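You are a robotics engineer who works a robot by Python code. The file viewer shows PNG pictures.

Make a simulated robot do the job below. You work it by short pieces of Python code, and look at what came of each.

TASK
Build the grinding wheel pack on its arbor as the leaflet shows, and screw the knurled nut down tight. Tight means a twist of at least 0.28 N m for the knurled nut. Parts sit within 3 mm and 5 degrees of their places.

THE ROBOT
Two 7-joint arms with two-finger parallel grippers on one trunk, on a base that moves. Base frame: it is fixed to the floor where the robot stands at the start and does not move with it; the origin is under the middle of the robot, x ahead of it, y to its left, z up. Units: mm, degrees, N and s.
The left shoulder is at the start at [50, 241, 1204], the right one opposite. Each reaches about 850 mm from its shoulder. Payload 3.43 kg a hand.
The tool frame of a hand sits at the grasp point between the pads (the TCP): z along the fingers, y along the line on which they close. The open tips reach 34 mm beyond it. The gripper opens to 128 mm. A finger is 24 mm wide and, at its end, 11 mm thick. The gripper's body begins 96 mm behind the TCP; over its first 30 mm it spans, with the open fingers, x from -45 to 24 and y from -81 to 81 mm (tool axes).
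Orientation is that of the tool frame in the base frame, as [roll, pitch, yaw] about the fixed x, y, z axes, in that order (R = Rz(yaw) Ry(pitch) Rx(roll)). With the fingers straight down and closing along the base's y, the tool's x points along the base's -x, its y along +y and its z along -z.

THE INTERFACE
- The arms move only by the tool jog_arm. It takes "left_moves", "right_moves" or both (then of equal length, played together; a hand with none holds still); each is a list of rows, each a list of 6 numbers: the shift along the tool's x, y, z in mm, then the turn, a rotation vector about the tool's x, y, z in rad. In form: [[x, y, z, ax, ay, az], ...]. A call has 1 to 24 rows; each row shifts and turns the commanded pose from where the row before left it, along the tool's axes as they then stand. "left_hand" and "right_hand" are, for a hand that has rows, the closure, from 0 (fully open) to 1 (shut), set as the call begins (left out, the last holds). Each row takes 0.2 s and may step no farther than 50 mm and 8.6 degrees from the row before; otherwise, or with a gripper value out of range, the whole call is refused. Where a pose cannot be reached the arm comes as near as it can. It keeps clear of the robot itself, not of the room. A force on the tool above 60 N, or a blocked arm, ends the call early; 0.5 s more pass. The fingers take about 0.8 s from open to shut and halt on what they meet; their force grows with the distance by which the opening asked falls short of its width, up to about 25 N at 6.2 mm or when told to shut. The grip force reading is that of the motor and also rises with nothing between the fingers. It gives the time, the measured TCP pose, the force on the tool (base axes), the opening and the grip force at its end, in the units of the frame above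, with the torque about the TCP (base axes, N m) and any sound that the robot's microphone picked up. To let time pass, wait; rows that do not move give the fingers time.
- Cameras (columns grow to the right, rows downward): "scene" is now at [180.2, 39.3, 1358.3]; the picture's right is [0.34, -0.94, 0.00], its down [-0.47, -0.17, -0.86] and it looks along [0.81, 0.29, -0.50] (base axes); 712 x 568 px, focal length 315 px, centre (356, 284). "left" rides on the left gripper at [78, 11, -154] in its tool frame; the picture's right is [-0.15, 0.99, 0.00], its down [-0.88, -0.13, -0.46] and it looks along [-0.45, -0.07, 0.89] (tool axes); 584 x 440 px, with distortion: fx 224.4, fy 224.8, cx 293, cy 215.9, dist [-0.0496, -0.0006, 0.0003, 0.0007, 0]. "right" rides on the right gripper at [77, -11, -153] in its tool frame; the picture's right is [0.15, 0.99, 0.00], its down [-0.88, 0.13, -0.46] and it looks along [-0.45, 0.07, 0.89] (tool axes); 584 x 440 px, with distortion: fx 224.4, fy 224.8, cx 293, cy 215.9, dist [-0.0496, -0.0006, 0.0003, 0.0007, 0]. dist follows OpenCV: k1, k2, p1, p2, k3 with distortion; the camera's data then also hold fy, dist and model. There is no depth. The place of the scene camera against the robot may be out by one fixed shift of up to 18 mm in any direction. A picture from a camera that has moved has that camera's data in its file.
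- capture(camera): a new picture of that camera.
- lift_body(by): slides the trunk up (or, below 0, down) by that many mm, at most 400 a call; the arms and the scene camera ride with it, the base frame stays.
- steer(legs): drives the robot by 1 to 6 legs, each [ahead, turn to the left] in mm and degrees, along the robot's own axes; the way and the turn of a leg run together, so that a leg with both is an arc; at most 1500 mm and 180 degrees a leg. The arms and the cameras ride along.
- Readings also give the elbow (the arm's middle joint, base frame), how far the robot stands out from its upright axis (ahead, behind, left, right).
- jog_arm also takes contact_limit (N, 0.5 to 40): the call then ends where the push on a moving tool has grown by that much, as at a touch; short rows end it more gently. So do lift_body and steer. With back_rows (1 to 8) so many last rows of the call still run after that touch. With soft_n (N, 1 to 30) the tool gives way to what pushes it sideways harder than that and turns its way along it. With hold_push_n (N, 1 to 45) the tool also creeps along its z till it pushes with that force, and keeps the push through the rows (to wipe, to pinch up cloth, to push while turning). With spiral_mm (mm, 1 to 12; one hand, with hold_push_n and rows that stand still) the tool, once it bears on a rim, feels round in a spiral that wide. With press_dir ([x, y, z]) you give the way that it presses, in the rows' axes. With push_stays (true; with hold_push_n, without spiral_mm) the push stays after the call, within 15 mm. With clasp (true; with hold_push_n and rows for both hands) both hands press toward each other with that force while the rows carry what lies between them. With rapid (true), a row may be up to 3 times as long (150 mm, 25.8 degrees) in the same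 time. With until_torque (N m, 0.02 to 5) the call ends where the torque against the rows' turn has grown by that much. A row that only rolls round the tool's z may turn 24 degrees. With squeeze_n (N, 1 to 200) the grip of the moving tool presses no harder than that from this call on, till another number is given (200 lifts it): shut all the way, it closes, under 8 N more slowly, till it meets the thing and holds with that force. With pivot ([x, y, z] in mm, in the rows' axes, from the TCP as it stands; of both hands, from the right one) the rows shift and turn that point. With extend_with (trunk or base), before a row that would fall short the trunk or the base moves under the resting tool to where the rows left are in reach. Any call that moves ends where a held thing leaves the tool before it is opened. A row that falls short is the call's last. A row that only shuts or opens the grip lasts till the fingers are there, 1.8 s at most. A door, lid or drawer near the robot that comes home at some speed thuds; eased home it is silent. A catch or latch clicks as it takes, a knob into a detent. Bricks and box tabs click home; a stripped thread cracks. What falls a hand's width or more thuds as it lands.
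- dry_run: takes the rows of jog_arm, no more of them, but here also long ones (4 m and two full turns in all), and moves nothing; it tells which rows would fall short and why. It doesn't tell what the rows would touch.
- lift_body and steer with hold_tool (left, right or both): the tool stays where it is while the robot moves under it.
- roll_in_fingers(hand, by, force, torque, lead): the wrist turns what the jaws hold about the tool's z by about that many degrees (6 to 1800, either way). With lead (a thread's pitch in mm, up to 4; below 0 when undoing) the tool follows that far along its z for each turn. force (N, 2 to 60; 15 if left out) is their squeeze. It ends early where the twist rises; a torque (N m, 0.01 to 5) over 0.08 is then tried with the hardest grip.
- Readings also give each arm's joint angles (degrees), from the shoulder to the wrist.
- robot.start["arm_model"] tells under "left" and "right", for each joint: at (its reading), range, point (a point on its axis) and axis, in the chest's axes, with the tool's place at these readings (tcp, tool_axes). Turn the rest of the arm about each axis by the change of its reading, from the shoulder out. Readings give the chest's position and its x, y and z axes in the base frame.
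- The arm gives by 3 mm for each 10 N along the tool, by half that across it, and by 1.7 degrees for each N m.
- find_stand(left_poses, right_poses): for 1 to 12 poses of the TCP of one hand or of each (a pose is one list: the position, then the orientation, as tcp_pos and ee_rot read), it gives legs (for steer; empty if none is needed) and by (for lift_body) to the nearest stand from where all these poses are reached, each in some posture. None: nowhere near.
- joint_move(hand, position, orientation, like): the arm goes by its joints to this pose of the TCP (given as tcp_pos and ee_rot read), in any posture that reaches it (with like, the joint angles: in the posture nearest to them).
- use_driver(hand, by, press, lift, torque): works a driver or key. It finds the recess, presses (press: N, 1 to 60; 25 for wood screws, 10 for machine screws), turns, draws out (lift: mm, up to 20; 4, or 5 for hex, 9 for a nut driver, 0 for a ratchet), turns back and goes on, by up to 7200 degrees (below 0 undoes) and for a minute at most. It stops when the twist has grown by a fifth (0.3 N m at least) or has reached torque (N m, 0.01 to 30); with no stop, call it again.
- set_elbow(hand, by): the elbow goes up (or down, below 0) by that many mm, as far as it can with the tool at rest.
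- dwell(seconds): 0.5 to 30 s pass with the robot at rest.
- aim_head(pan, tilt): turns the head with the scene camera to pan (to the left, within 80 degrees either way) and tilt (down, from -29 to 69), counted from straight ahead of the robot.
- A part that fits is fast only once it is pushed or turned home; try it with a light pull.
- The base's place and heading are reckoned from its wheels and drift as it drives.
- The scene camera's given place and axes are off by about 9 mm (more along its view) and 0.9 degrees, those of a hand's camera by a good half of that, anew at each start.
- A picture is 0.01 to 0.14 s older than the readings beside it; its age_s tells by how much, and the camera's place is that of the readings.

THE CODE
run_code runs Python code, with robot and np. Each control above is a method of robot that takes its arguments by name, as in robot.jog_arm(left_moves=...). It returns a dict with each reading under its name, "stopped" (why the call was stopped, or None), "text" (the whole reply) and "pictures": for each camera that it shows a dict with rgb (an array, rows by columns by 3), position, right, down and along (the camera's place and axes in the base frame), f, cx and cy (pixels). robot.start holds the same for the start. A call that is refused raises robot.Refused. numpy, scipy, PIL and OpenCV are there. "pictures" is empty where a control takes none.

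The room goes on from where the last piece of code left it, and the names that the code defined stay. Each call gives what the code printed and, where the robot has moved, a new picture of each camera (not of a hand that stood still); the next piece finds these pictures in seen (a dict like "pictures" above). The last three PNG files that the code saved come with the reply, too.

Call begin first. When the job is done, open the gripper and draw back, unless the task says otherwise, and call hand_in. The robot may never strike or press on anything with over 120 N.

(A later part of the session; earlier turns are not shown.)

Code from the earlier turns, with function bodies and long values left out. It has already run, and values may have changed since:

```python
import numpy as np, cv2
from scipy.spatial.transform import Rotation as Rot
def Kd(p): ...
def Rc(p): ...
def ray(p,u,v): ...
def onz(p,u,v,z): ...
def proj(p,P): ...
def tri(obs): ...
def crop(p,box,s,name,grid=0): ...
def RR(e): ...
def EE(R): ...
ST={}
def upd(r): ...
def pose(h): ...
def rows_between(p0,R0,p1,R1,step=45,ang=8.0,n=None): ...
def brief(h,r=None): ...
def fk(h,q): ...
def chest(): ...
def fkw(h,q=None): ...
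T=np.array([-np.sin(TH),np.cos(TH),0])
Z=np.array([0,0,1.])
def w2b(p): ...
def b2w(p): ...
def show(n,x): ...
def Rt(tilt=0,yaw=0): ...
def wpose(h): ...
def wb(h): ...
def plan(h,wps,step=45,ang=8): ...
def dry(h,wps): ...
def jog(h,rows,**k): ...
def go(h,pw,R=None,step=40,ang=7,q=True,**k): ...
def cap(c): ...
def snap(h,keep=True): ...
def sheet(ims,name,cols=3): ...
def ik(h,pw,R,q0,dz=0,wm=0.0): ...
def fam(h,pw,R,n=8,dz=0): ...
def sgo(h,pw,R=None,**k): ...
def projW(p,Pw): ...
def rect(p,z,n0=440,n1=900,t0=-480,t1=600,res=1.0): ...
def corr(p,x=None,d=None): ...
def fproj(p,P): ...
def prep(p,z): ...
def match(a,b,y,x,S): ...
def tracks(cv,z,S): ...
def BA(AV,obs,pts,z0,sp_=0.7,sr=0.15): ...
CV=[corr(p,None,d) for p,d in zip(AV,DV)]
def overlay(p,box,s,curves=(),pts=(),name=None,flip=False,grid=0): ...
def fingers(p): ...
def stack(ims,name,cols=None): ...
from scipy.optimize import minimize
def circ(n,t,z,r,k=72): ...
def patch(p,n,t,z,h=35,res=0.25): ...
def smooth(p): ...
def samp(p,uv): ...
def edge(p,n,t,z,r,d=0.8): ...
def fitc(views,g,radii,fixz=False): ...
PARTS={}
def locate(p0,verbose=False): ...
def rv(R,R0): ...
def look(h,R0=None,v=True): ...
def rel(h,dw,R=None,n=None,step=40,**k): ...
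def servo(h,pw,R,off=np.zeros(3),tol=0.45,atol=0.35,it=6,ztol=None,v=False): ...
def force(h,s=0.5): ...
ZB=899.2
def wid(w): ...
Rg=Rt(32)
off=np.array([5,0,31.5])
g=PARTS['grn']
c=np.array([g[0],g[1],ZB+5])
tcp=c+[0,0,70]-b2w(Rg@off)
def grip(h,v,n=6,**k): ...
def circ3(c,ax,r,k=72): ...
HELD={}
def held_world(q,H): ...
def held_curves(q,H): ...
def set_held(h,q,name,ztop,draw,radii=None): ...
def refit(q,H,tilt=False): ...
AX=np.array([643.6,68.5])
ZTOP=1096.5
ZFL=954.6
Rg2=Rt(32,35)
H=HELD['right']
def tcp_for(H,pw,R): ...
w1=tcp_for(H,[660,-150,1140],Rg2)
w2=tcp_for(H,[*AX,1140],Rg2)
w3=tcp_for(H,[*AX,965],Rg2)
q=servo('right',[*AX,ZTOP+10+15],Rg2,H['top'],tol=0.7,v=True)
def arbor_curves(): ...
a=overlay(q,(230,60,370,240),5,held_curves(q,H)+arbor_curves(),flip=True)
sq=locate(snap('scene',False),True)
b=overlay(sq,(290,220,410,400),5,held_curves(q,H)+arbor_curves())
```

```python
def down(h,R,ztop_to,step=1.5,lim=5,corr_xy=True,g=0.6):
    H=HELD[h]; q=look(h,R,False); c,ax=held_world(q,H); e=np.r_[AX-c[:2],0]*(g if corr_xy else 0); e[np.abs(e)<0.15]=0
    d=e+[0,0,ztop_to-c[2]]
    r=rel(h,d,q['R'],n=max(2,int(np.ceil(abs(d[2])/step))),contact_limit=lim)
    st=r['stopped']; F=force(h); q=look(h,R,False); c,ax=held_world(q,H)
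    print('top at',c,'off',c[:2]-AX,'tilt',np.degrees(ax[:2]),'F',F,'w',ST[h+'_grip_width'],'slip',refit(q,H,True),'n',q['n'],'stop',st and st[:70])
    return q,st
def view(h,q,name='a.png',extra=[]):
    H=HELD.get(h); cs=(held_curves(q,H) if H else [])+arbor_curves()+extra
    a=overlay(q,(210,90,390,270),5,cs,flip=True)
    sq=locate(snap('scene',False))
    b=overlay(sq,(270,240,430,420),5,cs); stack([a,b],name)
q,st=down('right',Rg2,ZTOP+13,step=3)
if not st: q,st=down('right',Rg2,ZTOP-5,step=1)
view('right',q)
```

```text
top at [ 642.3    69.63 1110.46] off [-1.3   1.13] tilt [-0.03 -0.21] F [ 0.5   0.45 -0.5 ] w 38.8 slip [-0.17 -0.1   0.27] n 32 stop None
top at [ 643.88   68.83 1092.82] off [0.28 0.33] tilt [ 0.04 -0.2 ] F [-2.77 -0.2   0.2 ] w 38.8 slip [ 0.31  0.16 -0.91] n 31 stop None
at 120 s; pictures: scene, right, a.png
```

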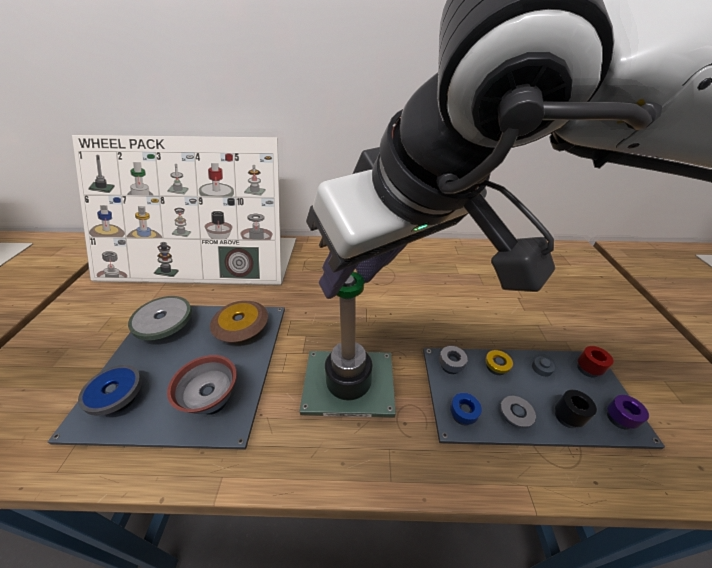

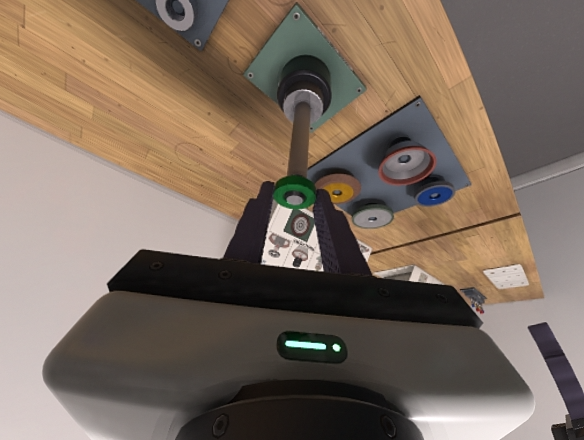

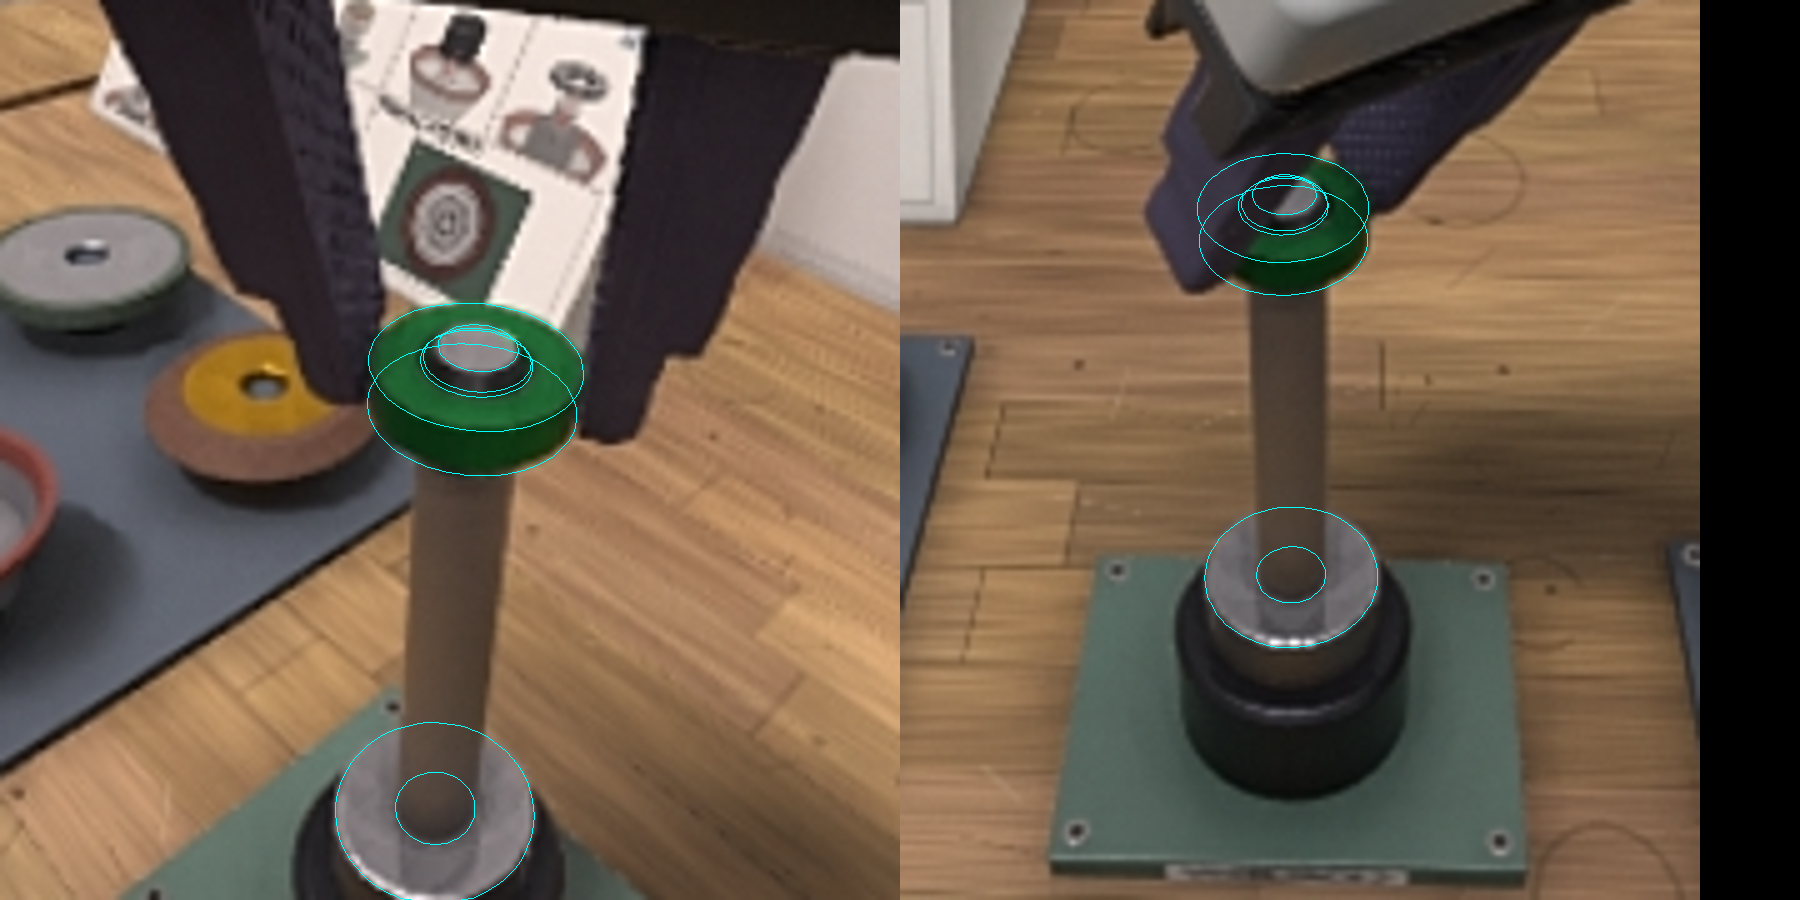

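```python
def slide(h,R,ztop_seat,stage=25,lim=7,last=5):
    H=HELD[h]; F=force(h); q=look(h,R,False); c,ax=held_world(q,H); stops=0
    while True:
        rem=c[2]-ztop_seat
        final=rem<last+3
        dz=-(rem+3) if final else -min(stage,rem-last)
        e=np.clip(F[:2]*0.15,-1,1)*(np.abs(F[:2])>1.0)
        r=rel(h,[e[0],e[1],dz],q['R'],n=max(2,int(np.ceil(abs(dz)/(0.8 if final else 3)))),contact_limit=4 if final else lim)
        st=r['stopped']; F=force(h); q=look(h,R,False); c,ax=held_world(q,H)
        print('top',c,'rem %.1f'%(c[2]-ztop_seat),'tilt',np.degrees(ax[:2]),'F',F,'w',ST[h+'_grip_width'],'slip',refit(q,H,True),'n',q['n'],'stop',st and st[:60])
        if final: break
        if st:
            stops+=1
            if stops>2 or 'changed by as much' not in st: break
    return q
q=slide('right',Rg2,ZFL+10); view('right',q)
```

```text
top [ 643.56   68.15 1068.26] rem 103.7 tilt [-0.04 -0.51] F [-0.58  3.99  0.4 ] w 38.8 slip [ 0.16  0.41 -1.96] n 30 stop None
top [ 644.08   68.24 1042.46] rem 77.9 tilt [ 0.03 -0.36] F [-1.85  1.59  0.7 ] w 38.8 slip [ 0.14  0.27 -0.63] n 27 stop None
top [ 643.93   68.39 1017.39] rem 52.8 tilt [-0.05 -0.21] F [-0.37  0.15 -0.6 ] w 38.8 slip [-0.    0.43 -0.95] n 25 stop None
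top [643.55  68.13 990.61] rem 26.0 tilt [-0.04 -0.22] F [ 0.01  0.85 -0.6 ] w 38.8 slip [-0.29  0.41 -2.61] n 23 stop None
top [643.5   68.07 971.82] rem 7.2 tilt [-0.2  -0.55] F [0.41 4.03 0.8 ] w 38.8 slip [-0.08  0.23 -2.72] n 24 stop None
top [643.64  68.09 966.55] rem 2.0 tilt [-0.03 -0.21] F [-0.26  0.43  0.7 ] w 38.8 slip [ 0.11  0.18 -0.21] n 21 stop stopped in row 10 (right hand): the force on the tool change
at 141 s; pictures: scene, right, a.png
```

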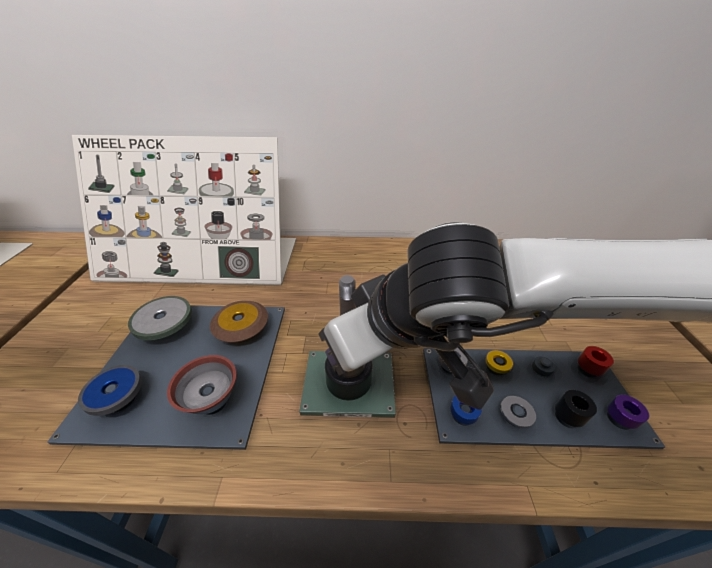

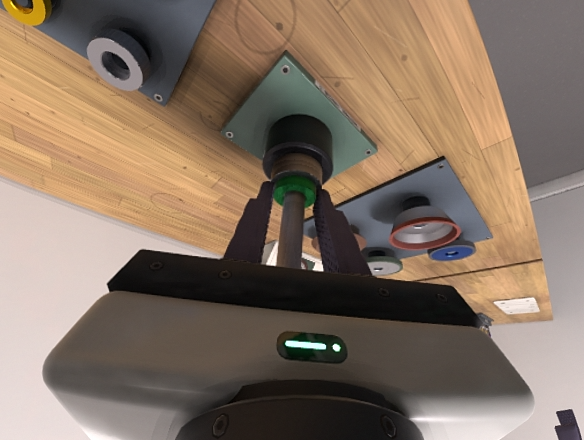

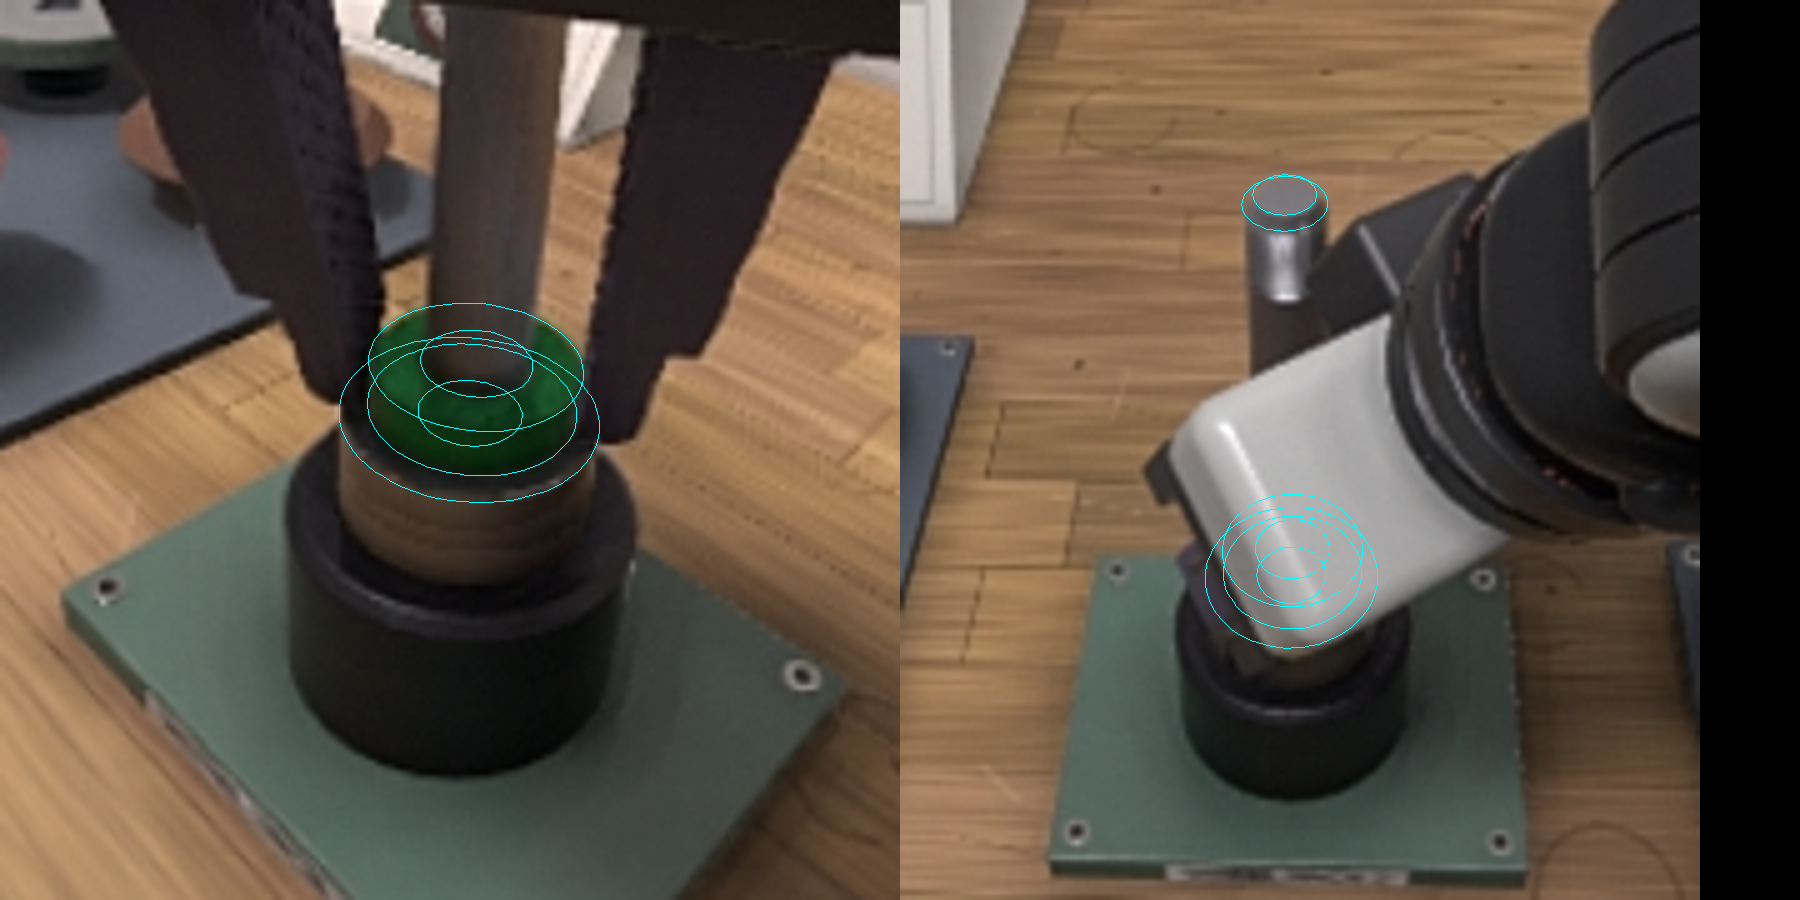

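```python
grip('right',wid(60),n=5); HELD.pop('right')
jog('right',[[0,0,-15,0,0,0]]*4,contact_limit=8); wb('right')
q1=look('right',Rg2)
go('right',[560,-40,1060],Rt(25,35)); q2=look('right')
go('right',[600,-170,1060],Rt(0,0)); q3=look('right')
sq=locate(snap('scene',False))
x=fitc([q1,sq,q3],(*AX,965.5),(20,)); print('green top',x)
cs=[circ(*x[:3],20),circ(*AX,x[2]-10,25)]
def around(p,pw,hw,s,cs,flip=False,hh=None):
    u,v=fproj(p,w2b(pw)[None])[0]; hh=hh or hw
    return overlay(p,(int(u-hw),int(v-hh),int(u+hw),int(v+hh)),s,cs,flip=flip)
stack([around(q1,[*AX,960],40,8,cs,True),around(sq,[*AX,960],40,8,cs)],'a.png')
```

```text
right t 142.6 W [634.3   61.29 990.6 ] rot [180.0, 32.2, -123.4] F [ 0.08 -0.89 -0.1 ] T [-0.01 -0.05  0.02] w 60.2 gf 0.1 stop None
right t 145.4 W [ 606.53   41.28 1041.9 ] rot [180.0, 32.3, -123.4] F [-1.09 -0.32 -0.5 ] T [-0.01 -0.03 -0.03] w 60.2 gf 0.0 stop None
  look right n 27 true [ 607.25   40.81 1042.26] read [ 606.53   41.28 1041.9 ] ('rot', array([ 0.13, -0.1 ,  0.05]), array([ 0.17, -0.25,  0.1 ]))
right t 146.9 W [ 563.32  -40.58 1062.  ] rot [179.8, 25.2, -123.5] F [-0.44 -0.58 -0.5 ] T [-0.02  0.03  0.03] w 60.2 gf 0.1 stop None
  look right n 35 true [ 562.52  -39.45 1061.65] read [ 563.32  -40.58 1062.  ] 
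right t 149.3 W [ 598.04 -169.37 1058.9 ] rot [-179.6, -0.4, -158.7] F [-1.36  0.1   0.1 ] T [-0.03 -0.04  0.01] w 60.2 gf 0.0 stop None
  look right n 31 true [ 597.77 -168.99 1059.52] read [ 598.04 -169.37 1058.9 ] 
green top [643.03  68.09 965.64  19.98]
at 150 s; pictures: scene, right, a.png
```

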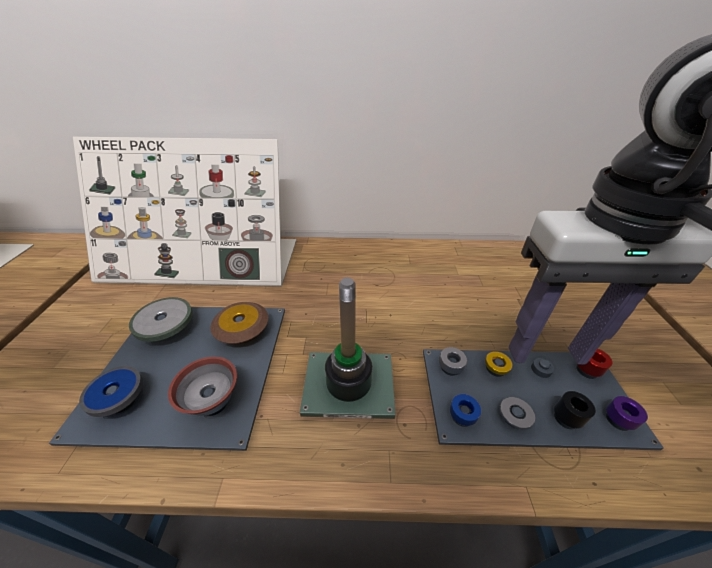

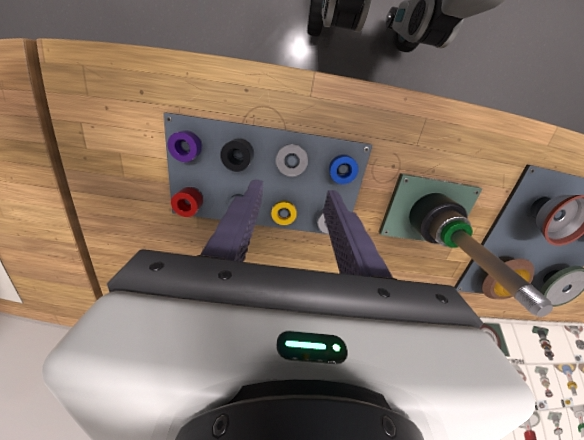

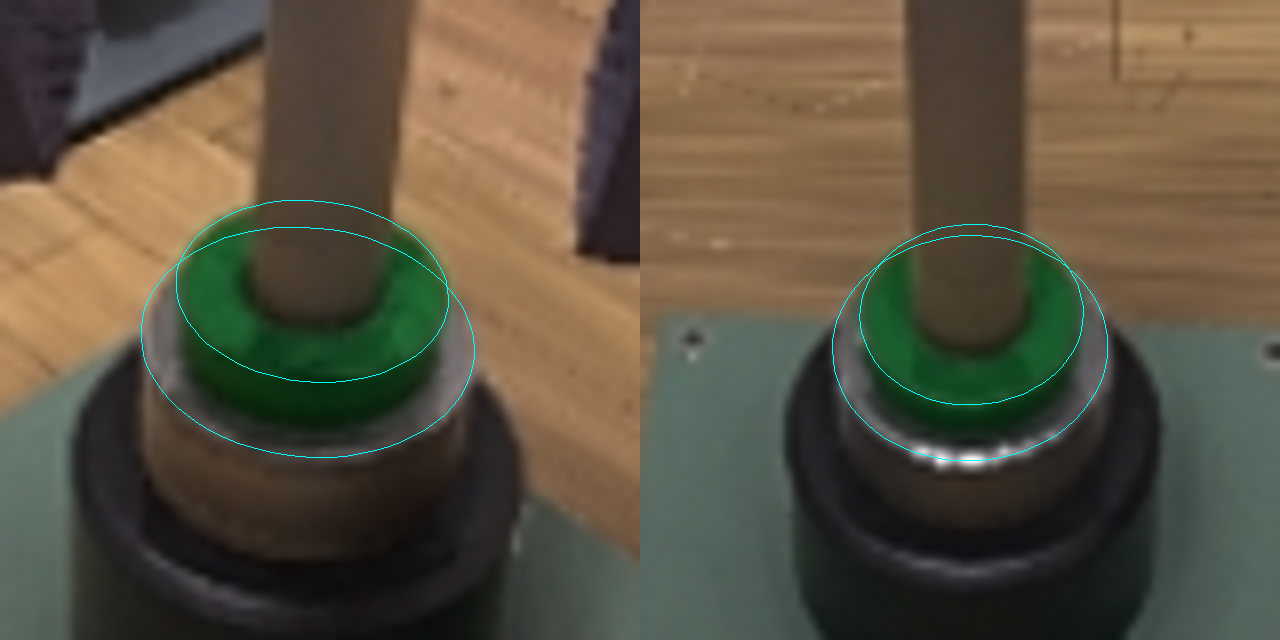

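```python
ZFL=955.7
print(dry('left',[([640,400,1100],Rt(20)),([690,360,1010],Rt(48))]))
go('left',[640,400,1100],Rt(20)); print(ST['left_joint angles'])
go('left',[700,360,1020],Rt(48)); print(ST['left_joint angles']); lq1=look('left')
w_,d_,c_=PARTS['white'],PARTS['dish'],PARTS['cup']
cs=[circ(*w_[:2],923.5,50),circ(*w_[:2],911.5,50),circ(*d_[:2],923.5,34),circ(*d_[:2],911.5,50),circ(*c_[:2],943.7,45),circ(*c_[:2],911.5,33)]
a=overlay(lq1,(130,60,430,200),5,[],flip=True);b=overlay(lq1,(130,60,430,200),5,cs,flip=True);stack([a,b],'a.png',1)
a=around(CV[9],[746,268,918],45,8,cs,True,30);b=around(q2,[602,268,925],45,8,cs,True,30);c=around(q2,[746,268,918],45,8,cs,True,30);d=around(q2,[746,408,918],45,8,cs,True,30);stack([a,b,c,d],'b.png',2)
```

```text
every row is in reach
left t 151.7 W [ 640.31  401.24 1098.  ] rot [179.9, 19.6, -158.5] F [0.26 0.11 0.1 ] T [-0.01 -0.02  0.02] w 127.8 gf 0.0 stop None
[129.9, 66.2, -116.2, 109.0, 95.4, -80.1, 39.2]
left t 153.2 W [ 700.27  360.   1022.7 ] rot [179.9, 48.4, -158.5] F [-1.11 -0.1  -0.9 ] T [ 0.   -0.04  0.04] w 127.8 gf 0.0 stop None
[113.3, 67.9, -121.9, 123.6, 44.2, -53.2, 73.3]
  look left n 24 true [ 700.32  360.59 1022.49] read [ 700.27  360.   1022.7 ]
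at 154 s; pictures: scene, left, a.png, b.png
```

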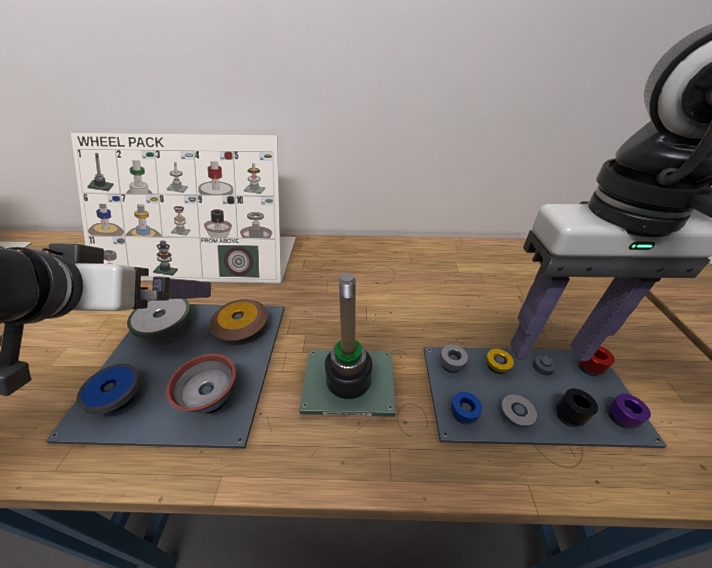

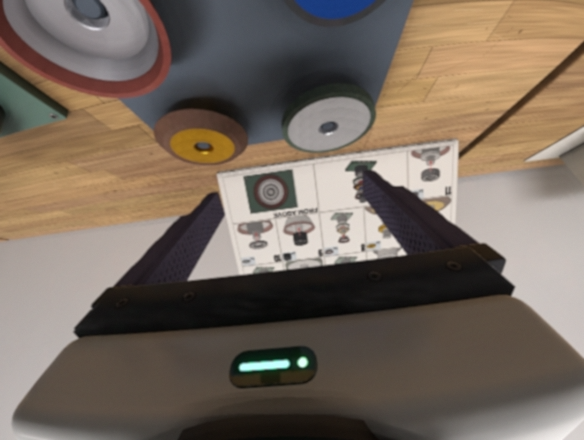

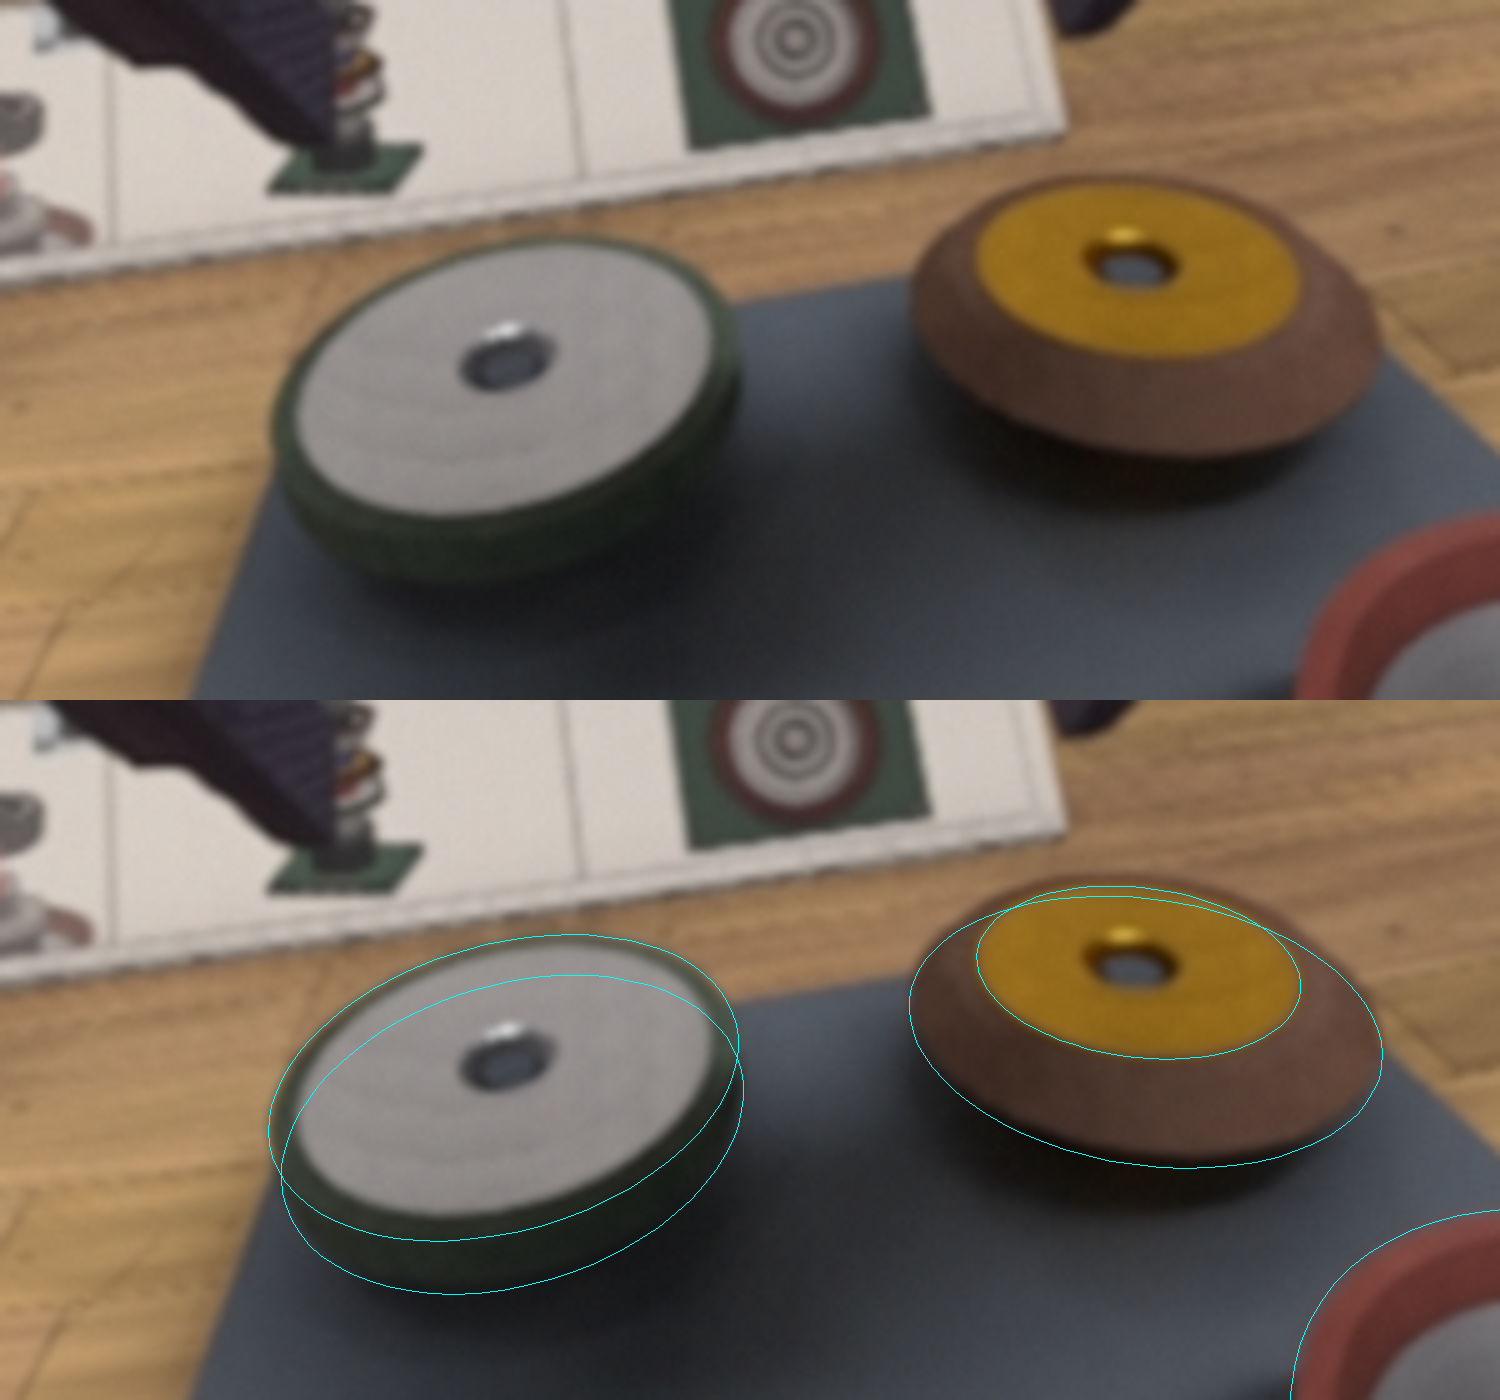

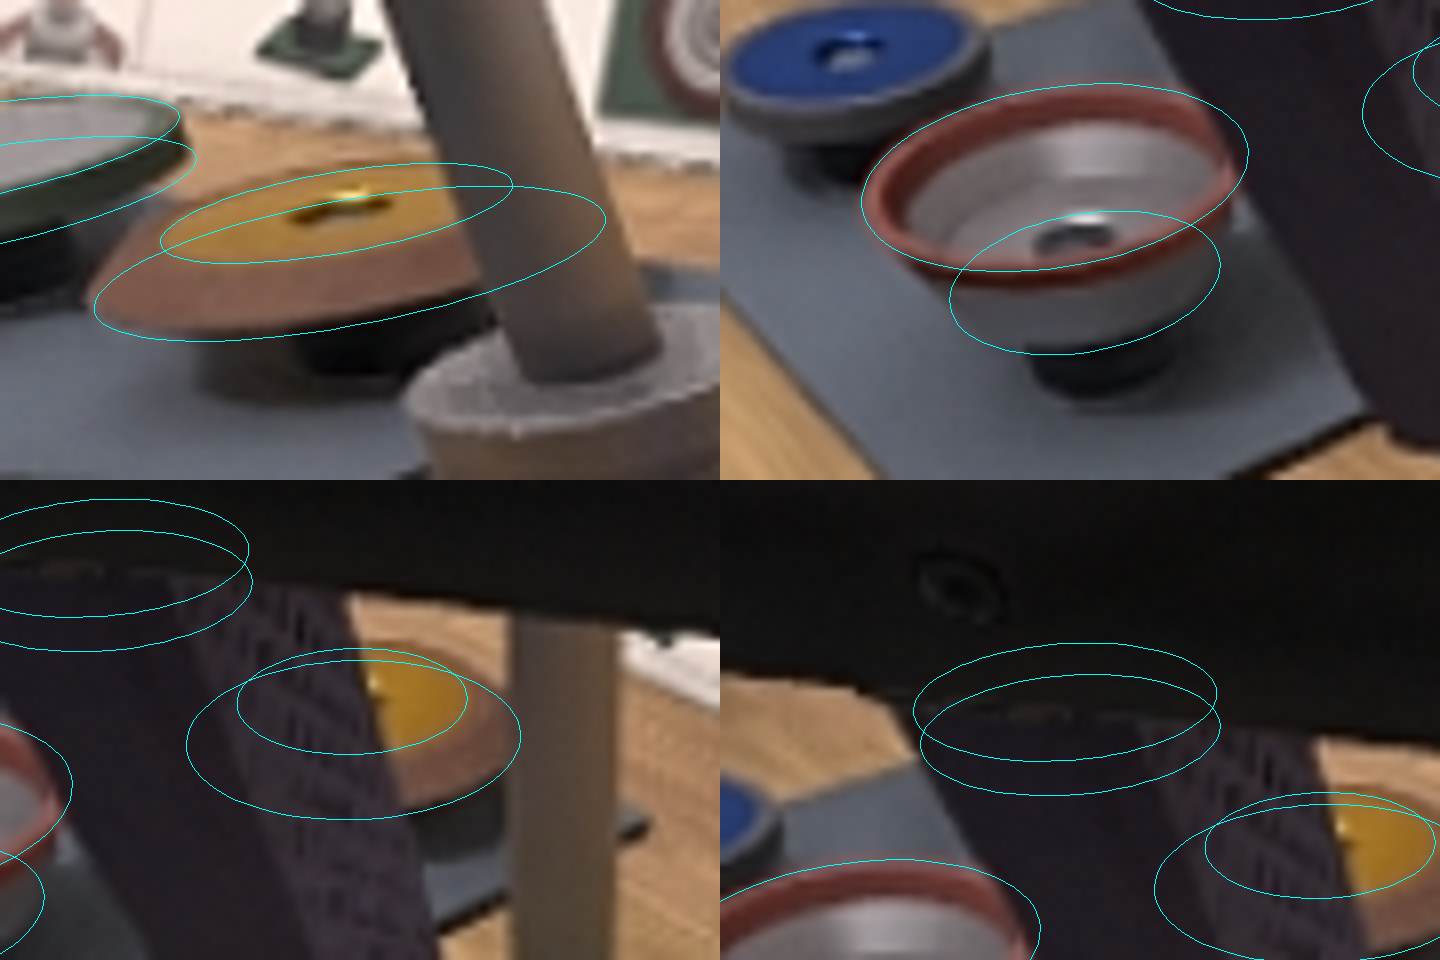

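```python
Rg=Rt(32); off=np.array([0,0,22.]); g=PARTS['white']; c=np.array([g[0],g[1],918.5])
go('left',c+[0,0,70]-b2w(Rg@off),Rg,hand=wid(118))
q=servo('left',c+[0,0,30],Rg,off,tol=1.0,ztol=2,v=True)
rel('left',[0,0,-30],Rg,n=7,contact_limit=4); wb('left')
q=servo('left',c,Rg,off,tol=0.6,ztol=1,v=True)
overlay(q,(180,130,410,270),6,fingers(q)+[circ(g[0],g[1],923.5,50),circ(g[0],g[1],913.5,50),circ(g[0],g[1],923.5,10.5)],flip=True,name='a.png')
```

```text
left t 154.7 W [ 733.27  405.58 1003.6 ] rot [-179.5, 31.8, -158.2] F [ 0.3  -0.33  0.6 ] T [-0.04 -0.01  0.  ] w 117.8 gf 0.0 stop None
    [  2.06   2.03 -36.73] [ 0.4  -0.07 -0.08] 26
    [-0.36 -0.41 -1.03] [-0.15  0.08 -0.14] 20
servo left at [746.66 408.27 949.53] err [-0.36 -0.41 -1.03] ang [-0.15  0.08 -0.14] n 20 it 1
left t 158.5 W [736.64 409.51 940.3 ] rot [179.8, 32.2, -158.4] F [ 0.43 -0.28  0.  ] T [ 0.02 -0.02  0.03] w 117.8 gf 0.2 stop None
    [-0.7  -1.36 -2.14] [-0.13  0.09 -0.11] 19
    [-0.64  0.07 -0.34] [-0.18  0.05 -0.18] 19
    [-0.66  0.1  -0.38] [-0.18  0.06 -0.18] 19
    [ 0.22 -0.16 -0.31] [-0.12  0.02 -0.13] 19
servo left at [746.07 408.01 918.81] err [ 0.22 -0.16 -0.31] ang [-0.12  0.02 -0.13] n 19 it 3
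at 162 s; pictures: scene, left, a.png
```

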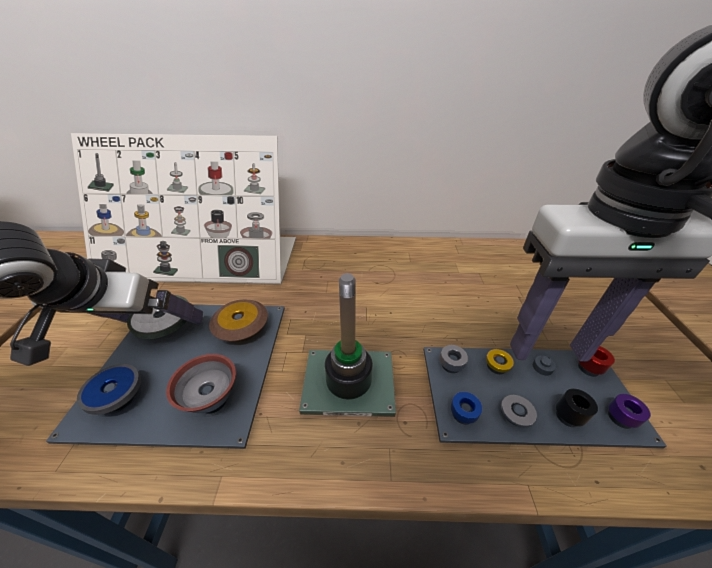

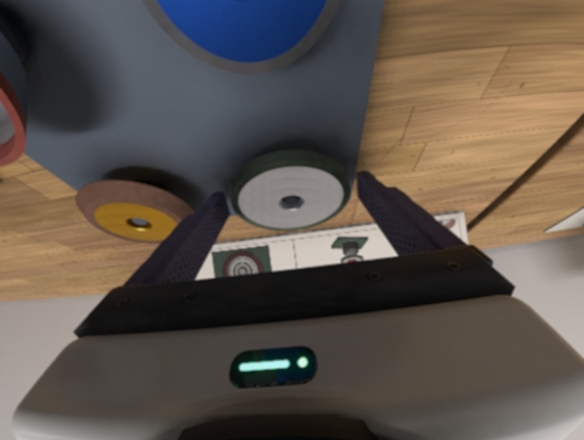

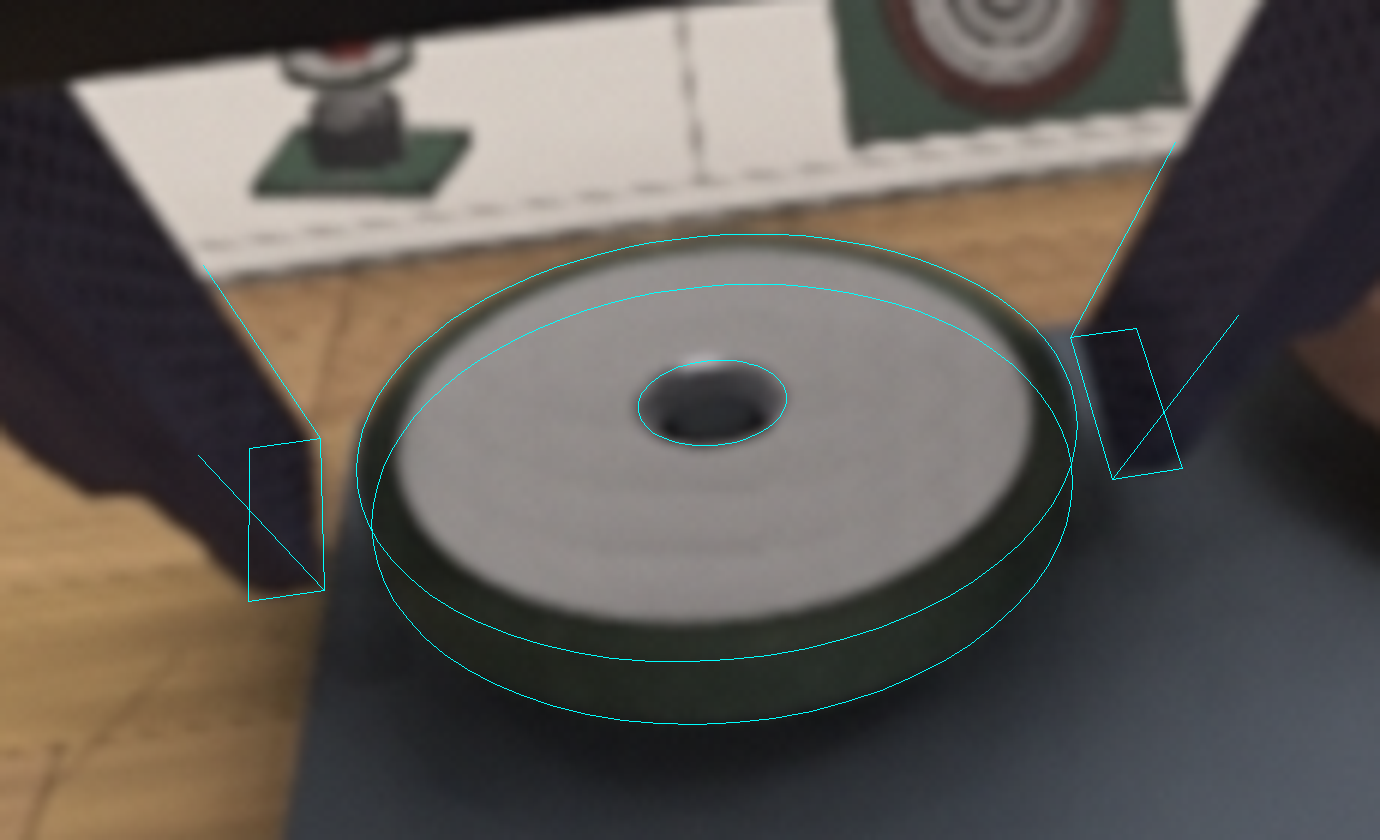

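```python
def lift_check(h,R,name,ztop,draw,box,s=5,radii=None,up=50):
    grip(h,1.0); print(force(h))
    q=look(h,R); H=set_held(h,q,name,ztop,draw,radii)
    a=overlay(q,box,s,held_curves(q,H),flip=True)
    r=rel(h,[0,0,14],R,n=7,contact_limit=10); wb(h)
    if not r['stopped']: rel(h,[0,0,up],R,n=4); wb(h)
    q=look(h,R); print('slip',refit(q,H),refit(q,H,True))
    b=overlay(q,box,s,held_curves(q,H),flip=True); stack([a,b],'a.png'); return q
q=lift_check('left',Rg,'white',923.2,[(0,44),(0,10.5),(10,50)],(210,135,380,255))
```

```text
left t 163.7 W [735.72 408.8  936.8 ] rot [179.8, 32.2, -158.4] F [-0.32  0.56  0.  ] T [0.02 0.   0.  ] w 99.5 gf 24.9 stop None
[-0.15 -0.37 -0.4 ]
  look left n 21 true [734.22 408.   936.78] read [735.72 408.8  936.8 ] ('rot', array([ 0.15, -0.15,  0.09]), array([ 0.17, -0.2 ,  0.21]))
fit on pedestal [746.29 408.07 923.8   44.17  10.09] was [746.3  407.86 922.91  44.13  10.1 ]
top in tool [-3.    0.01 17.92]
left t 166.6 W [736.19 408.08 951.3 ] rot [179.8, 32.2, -158.4] F [-0.37  0.69 -1.7 ] T [ 0.    0.03 -0.01] w 99.5 gf 25.0 stop None
left t 167.8 W [ 735.17  407.41 1001.9 ] rot [179.7, 32.0, -158.4] F [ 0.37 -0.15 -2.1 ] T [0.01 0.03 0.  ] w 99.5 gf 25.2 stop None
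  look left n 27 true [ 733.8   407.97 1001.69] read [ 735.17  407.41 1001.9 ] ('rot', array([0.14, 0.  , 0.11]), array([0.25, 0.  , 0.26]))
slip [-0.25 -0.08] [-0.38 -0.05  0.19]
at 168 s; pictures: scene, left, a.png
```

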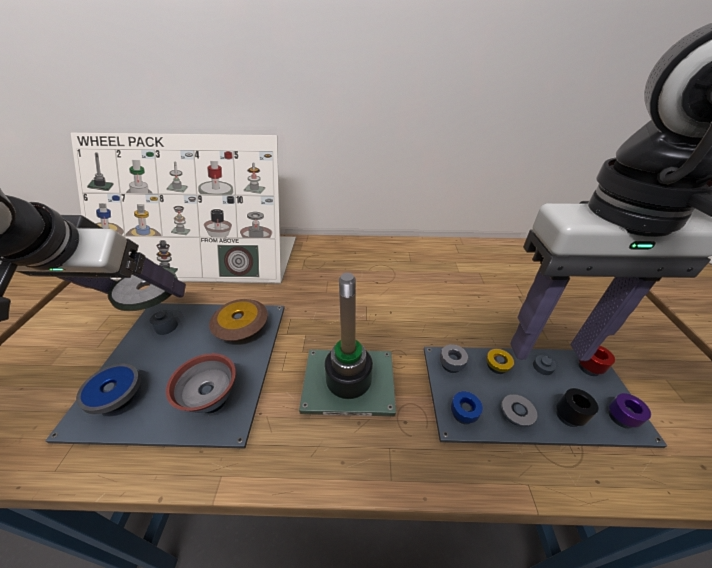

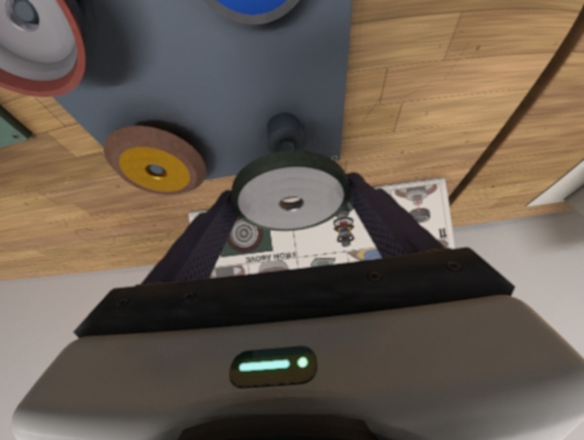

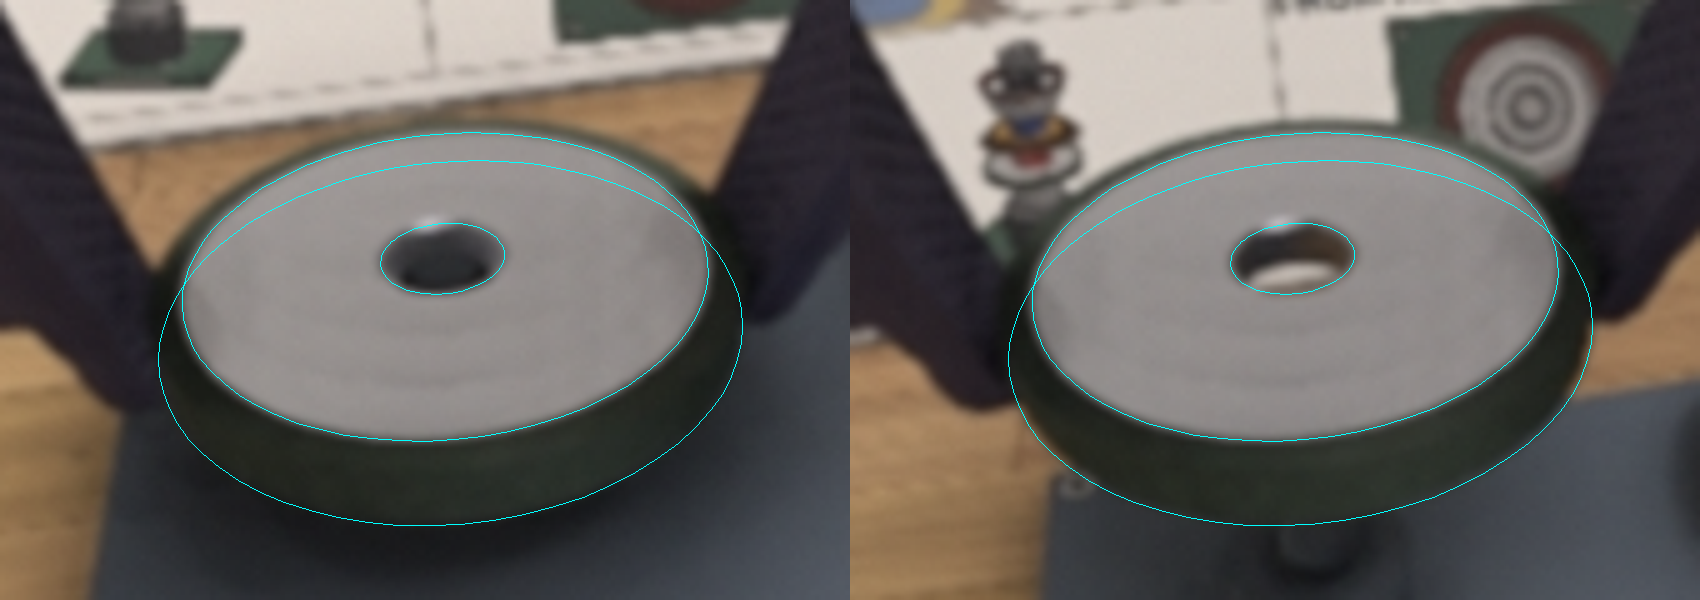

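```python
AX=np.array([643.6,68.4])
Rg2=Rt(32,-30); H=HELD['left']
w1=tcp_for(H,[690,330,1145],Rg2); w2=tcp_for(H,[*AX,1145],Rg2); w3=tcp_for(H,[*AX,975],Rg2)
print(dry('left',[(w1,Rg2),(w2,Rg2),(w3,Rg2)]))
go('left',w1,Rg2,step=25,ang=5); go('left',w2,Rg2,step=25); print(ST['left_joint angles'])
q=servo('left',[*AX,ZTOP+10+8],Rg2,H['top'],tol=0.7,ztol=2,v=True)
print(refit(q,H,True))
def view(h,q,name='a.png',extra=[],zc=1090):
    H=HELD.get(h); cs=(held_curves(q,H) if H else [])+arbor_curves()+extra
    a=overlay(q,(210,100,380,270),3.6,cs,flip=True)
    sq=locate(snap('scene',False)); b=around(sq,[*AX,zc],60,5.1,cs)
    o='left' if h=='right' else 'right'; oq=locate(snap(o,False)); ims=[a,b]
    u,v=fproj(oq,w2b([*AX,zc])[None])[0]
    if 0<u<584 and 0<v<440: ims.append(around(oq,[*AX,zc],60,5.1,cs,True))
    stack(ims,name)
view('left',q)
```

```text
every row is in reach
left t 170.4 W [ 681.44  337.86 1159.9 ] rot [179.7, 32.0, 171.2] F [ 0.48  0.13 -1.7 ] T [0.01 0.01 0.  ] w 99.5 gf 25.1 stop None
left t 173.0 W [ 629.23   75.97 1153.1 ] rot [-179.9, 32.2, 171.1] F [-0.08  0.35 -2.  ] T [-0.    0.05  0.  ] w 99.5 gf 24.8 stop None
[128.5, 27.7, -104.1, 110.8, 98.2, -62.0, 52.8]
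    [  4.06  -1.82 -25.69] [0.26 0.1  0.49] 24
    [ 1.07  0.84 -3.7 ] [ 0.2  -0.02  0.01] 22
    [-0.25  0.25  0.47] [-0.11 -0.17 -0.32] 20
servo left at [ 643.85   68.15 1114.03] err [-0.25  0.25  0.47] ang [-0.11 -0.17 -0.32] n 20 it 2
[-0.13  0.13  0.39]
at 177 s; pictures: scene, left, a.png
```

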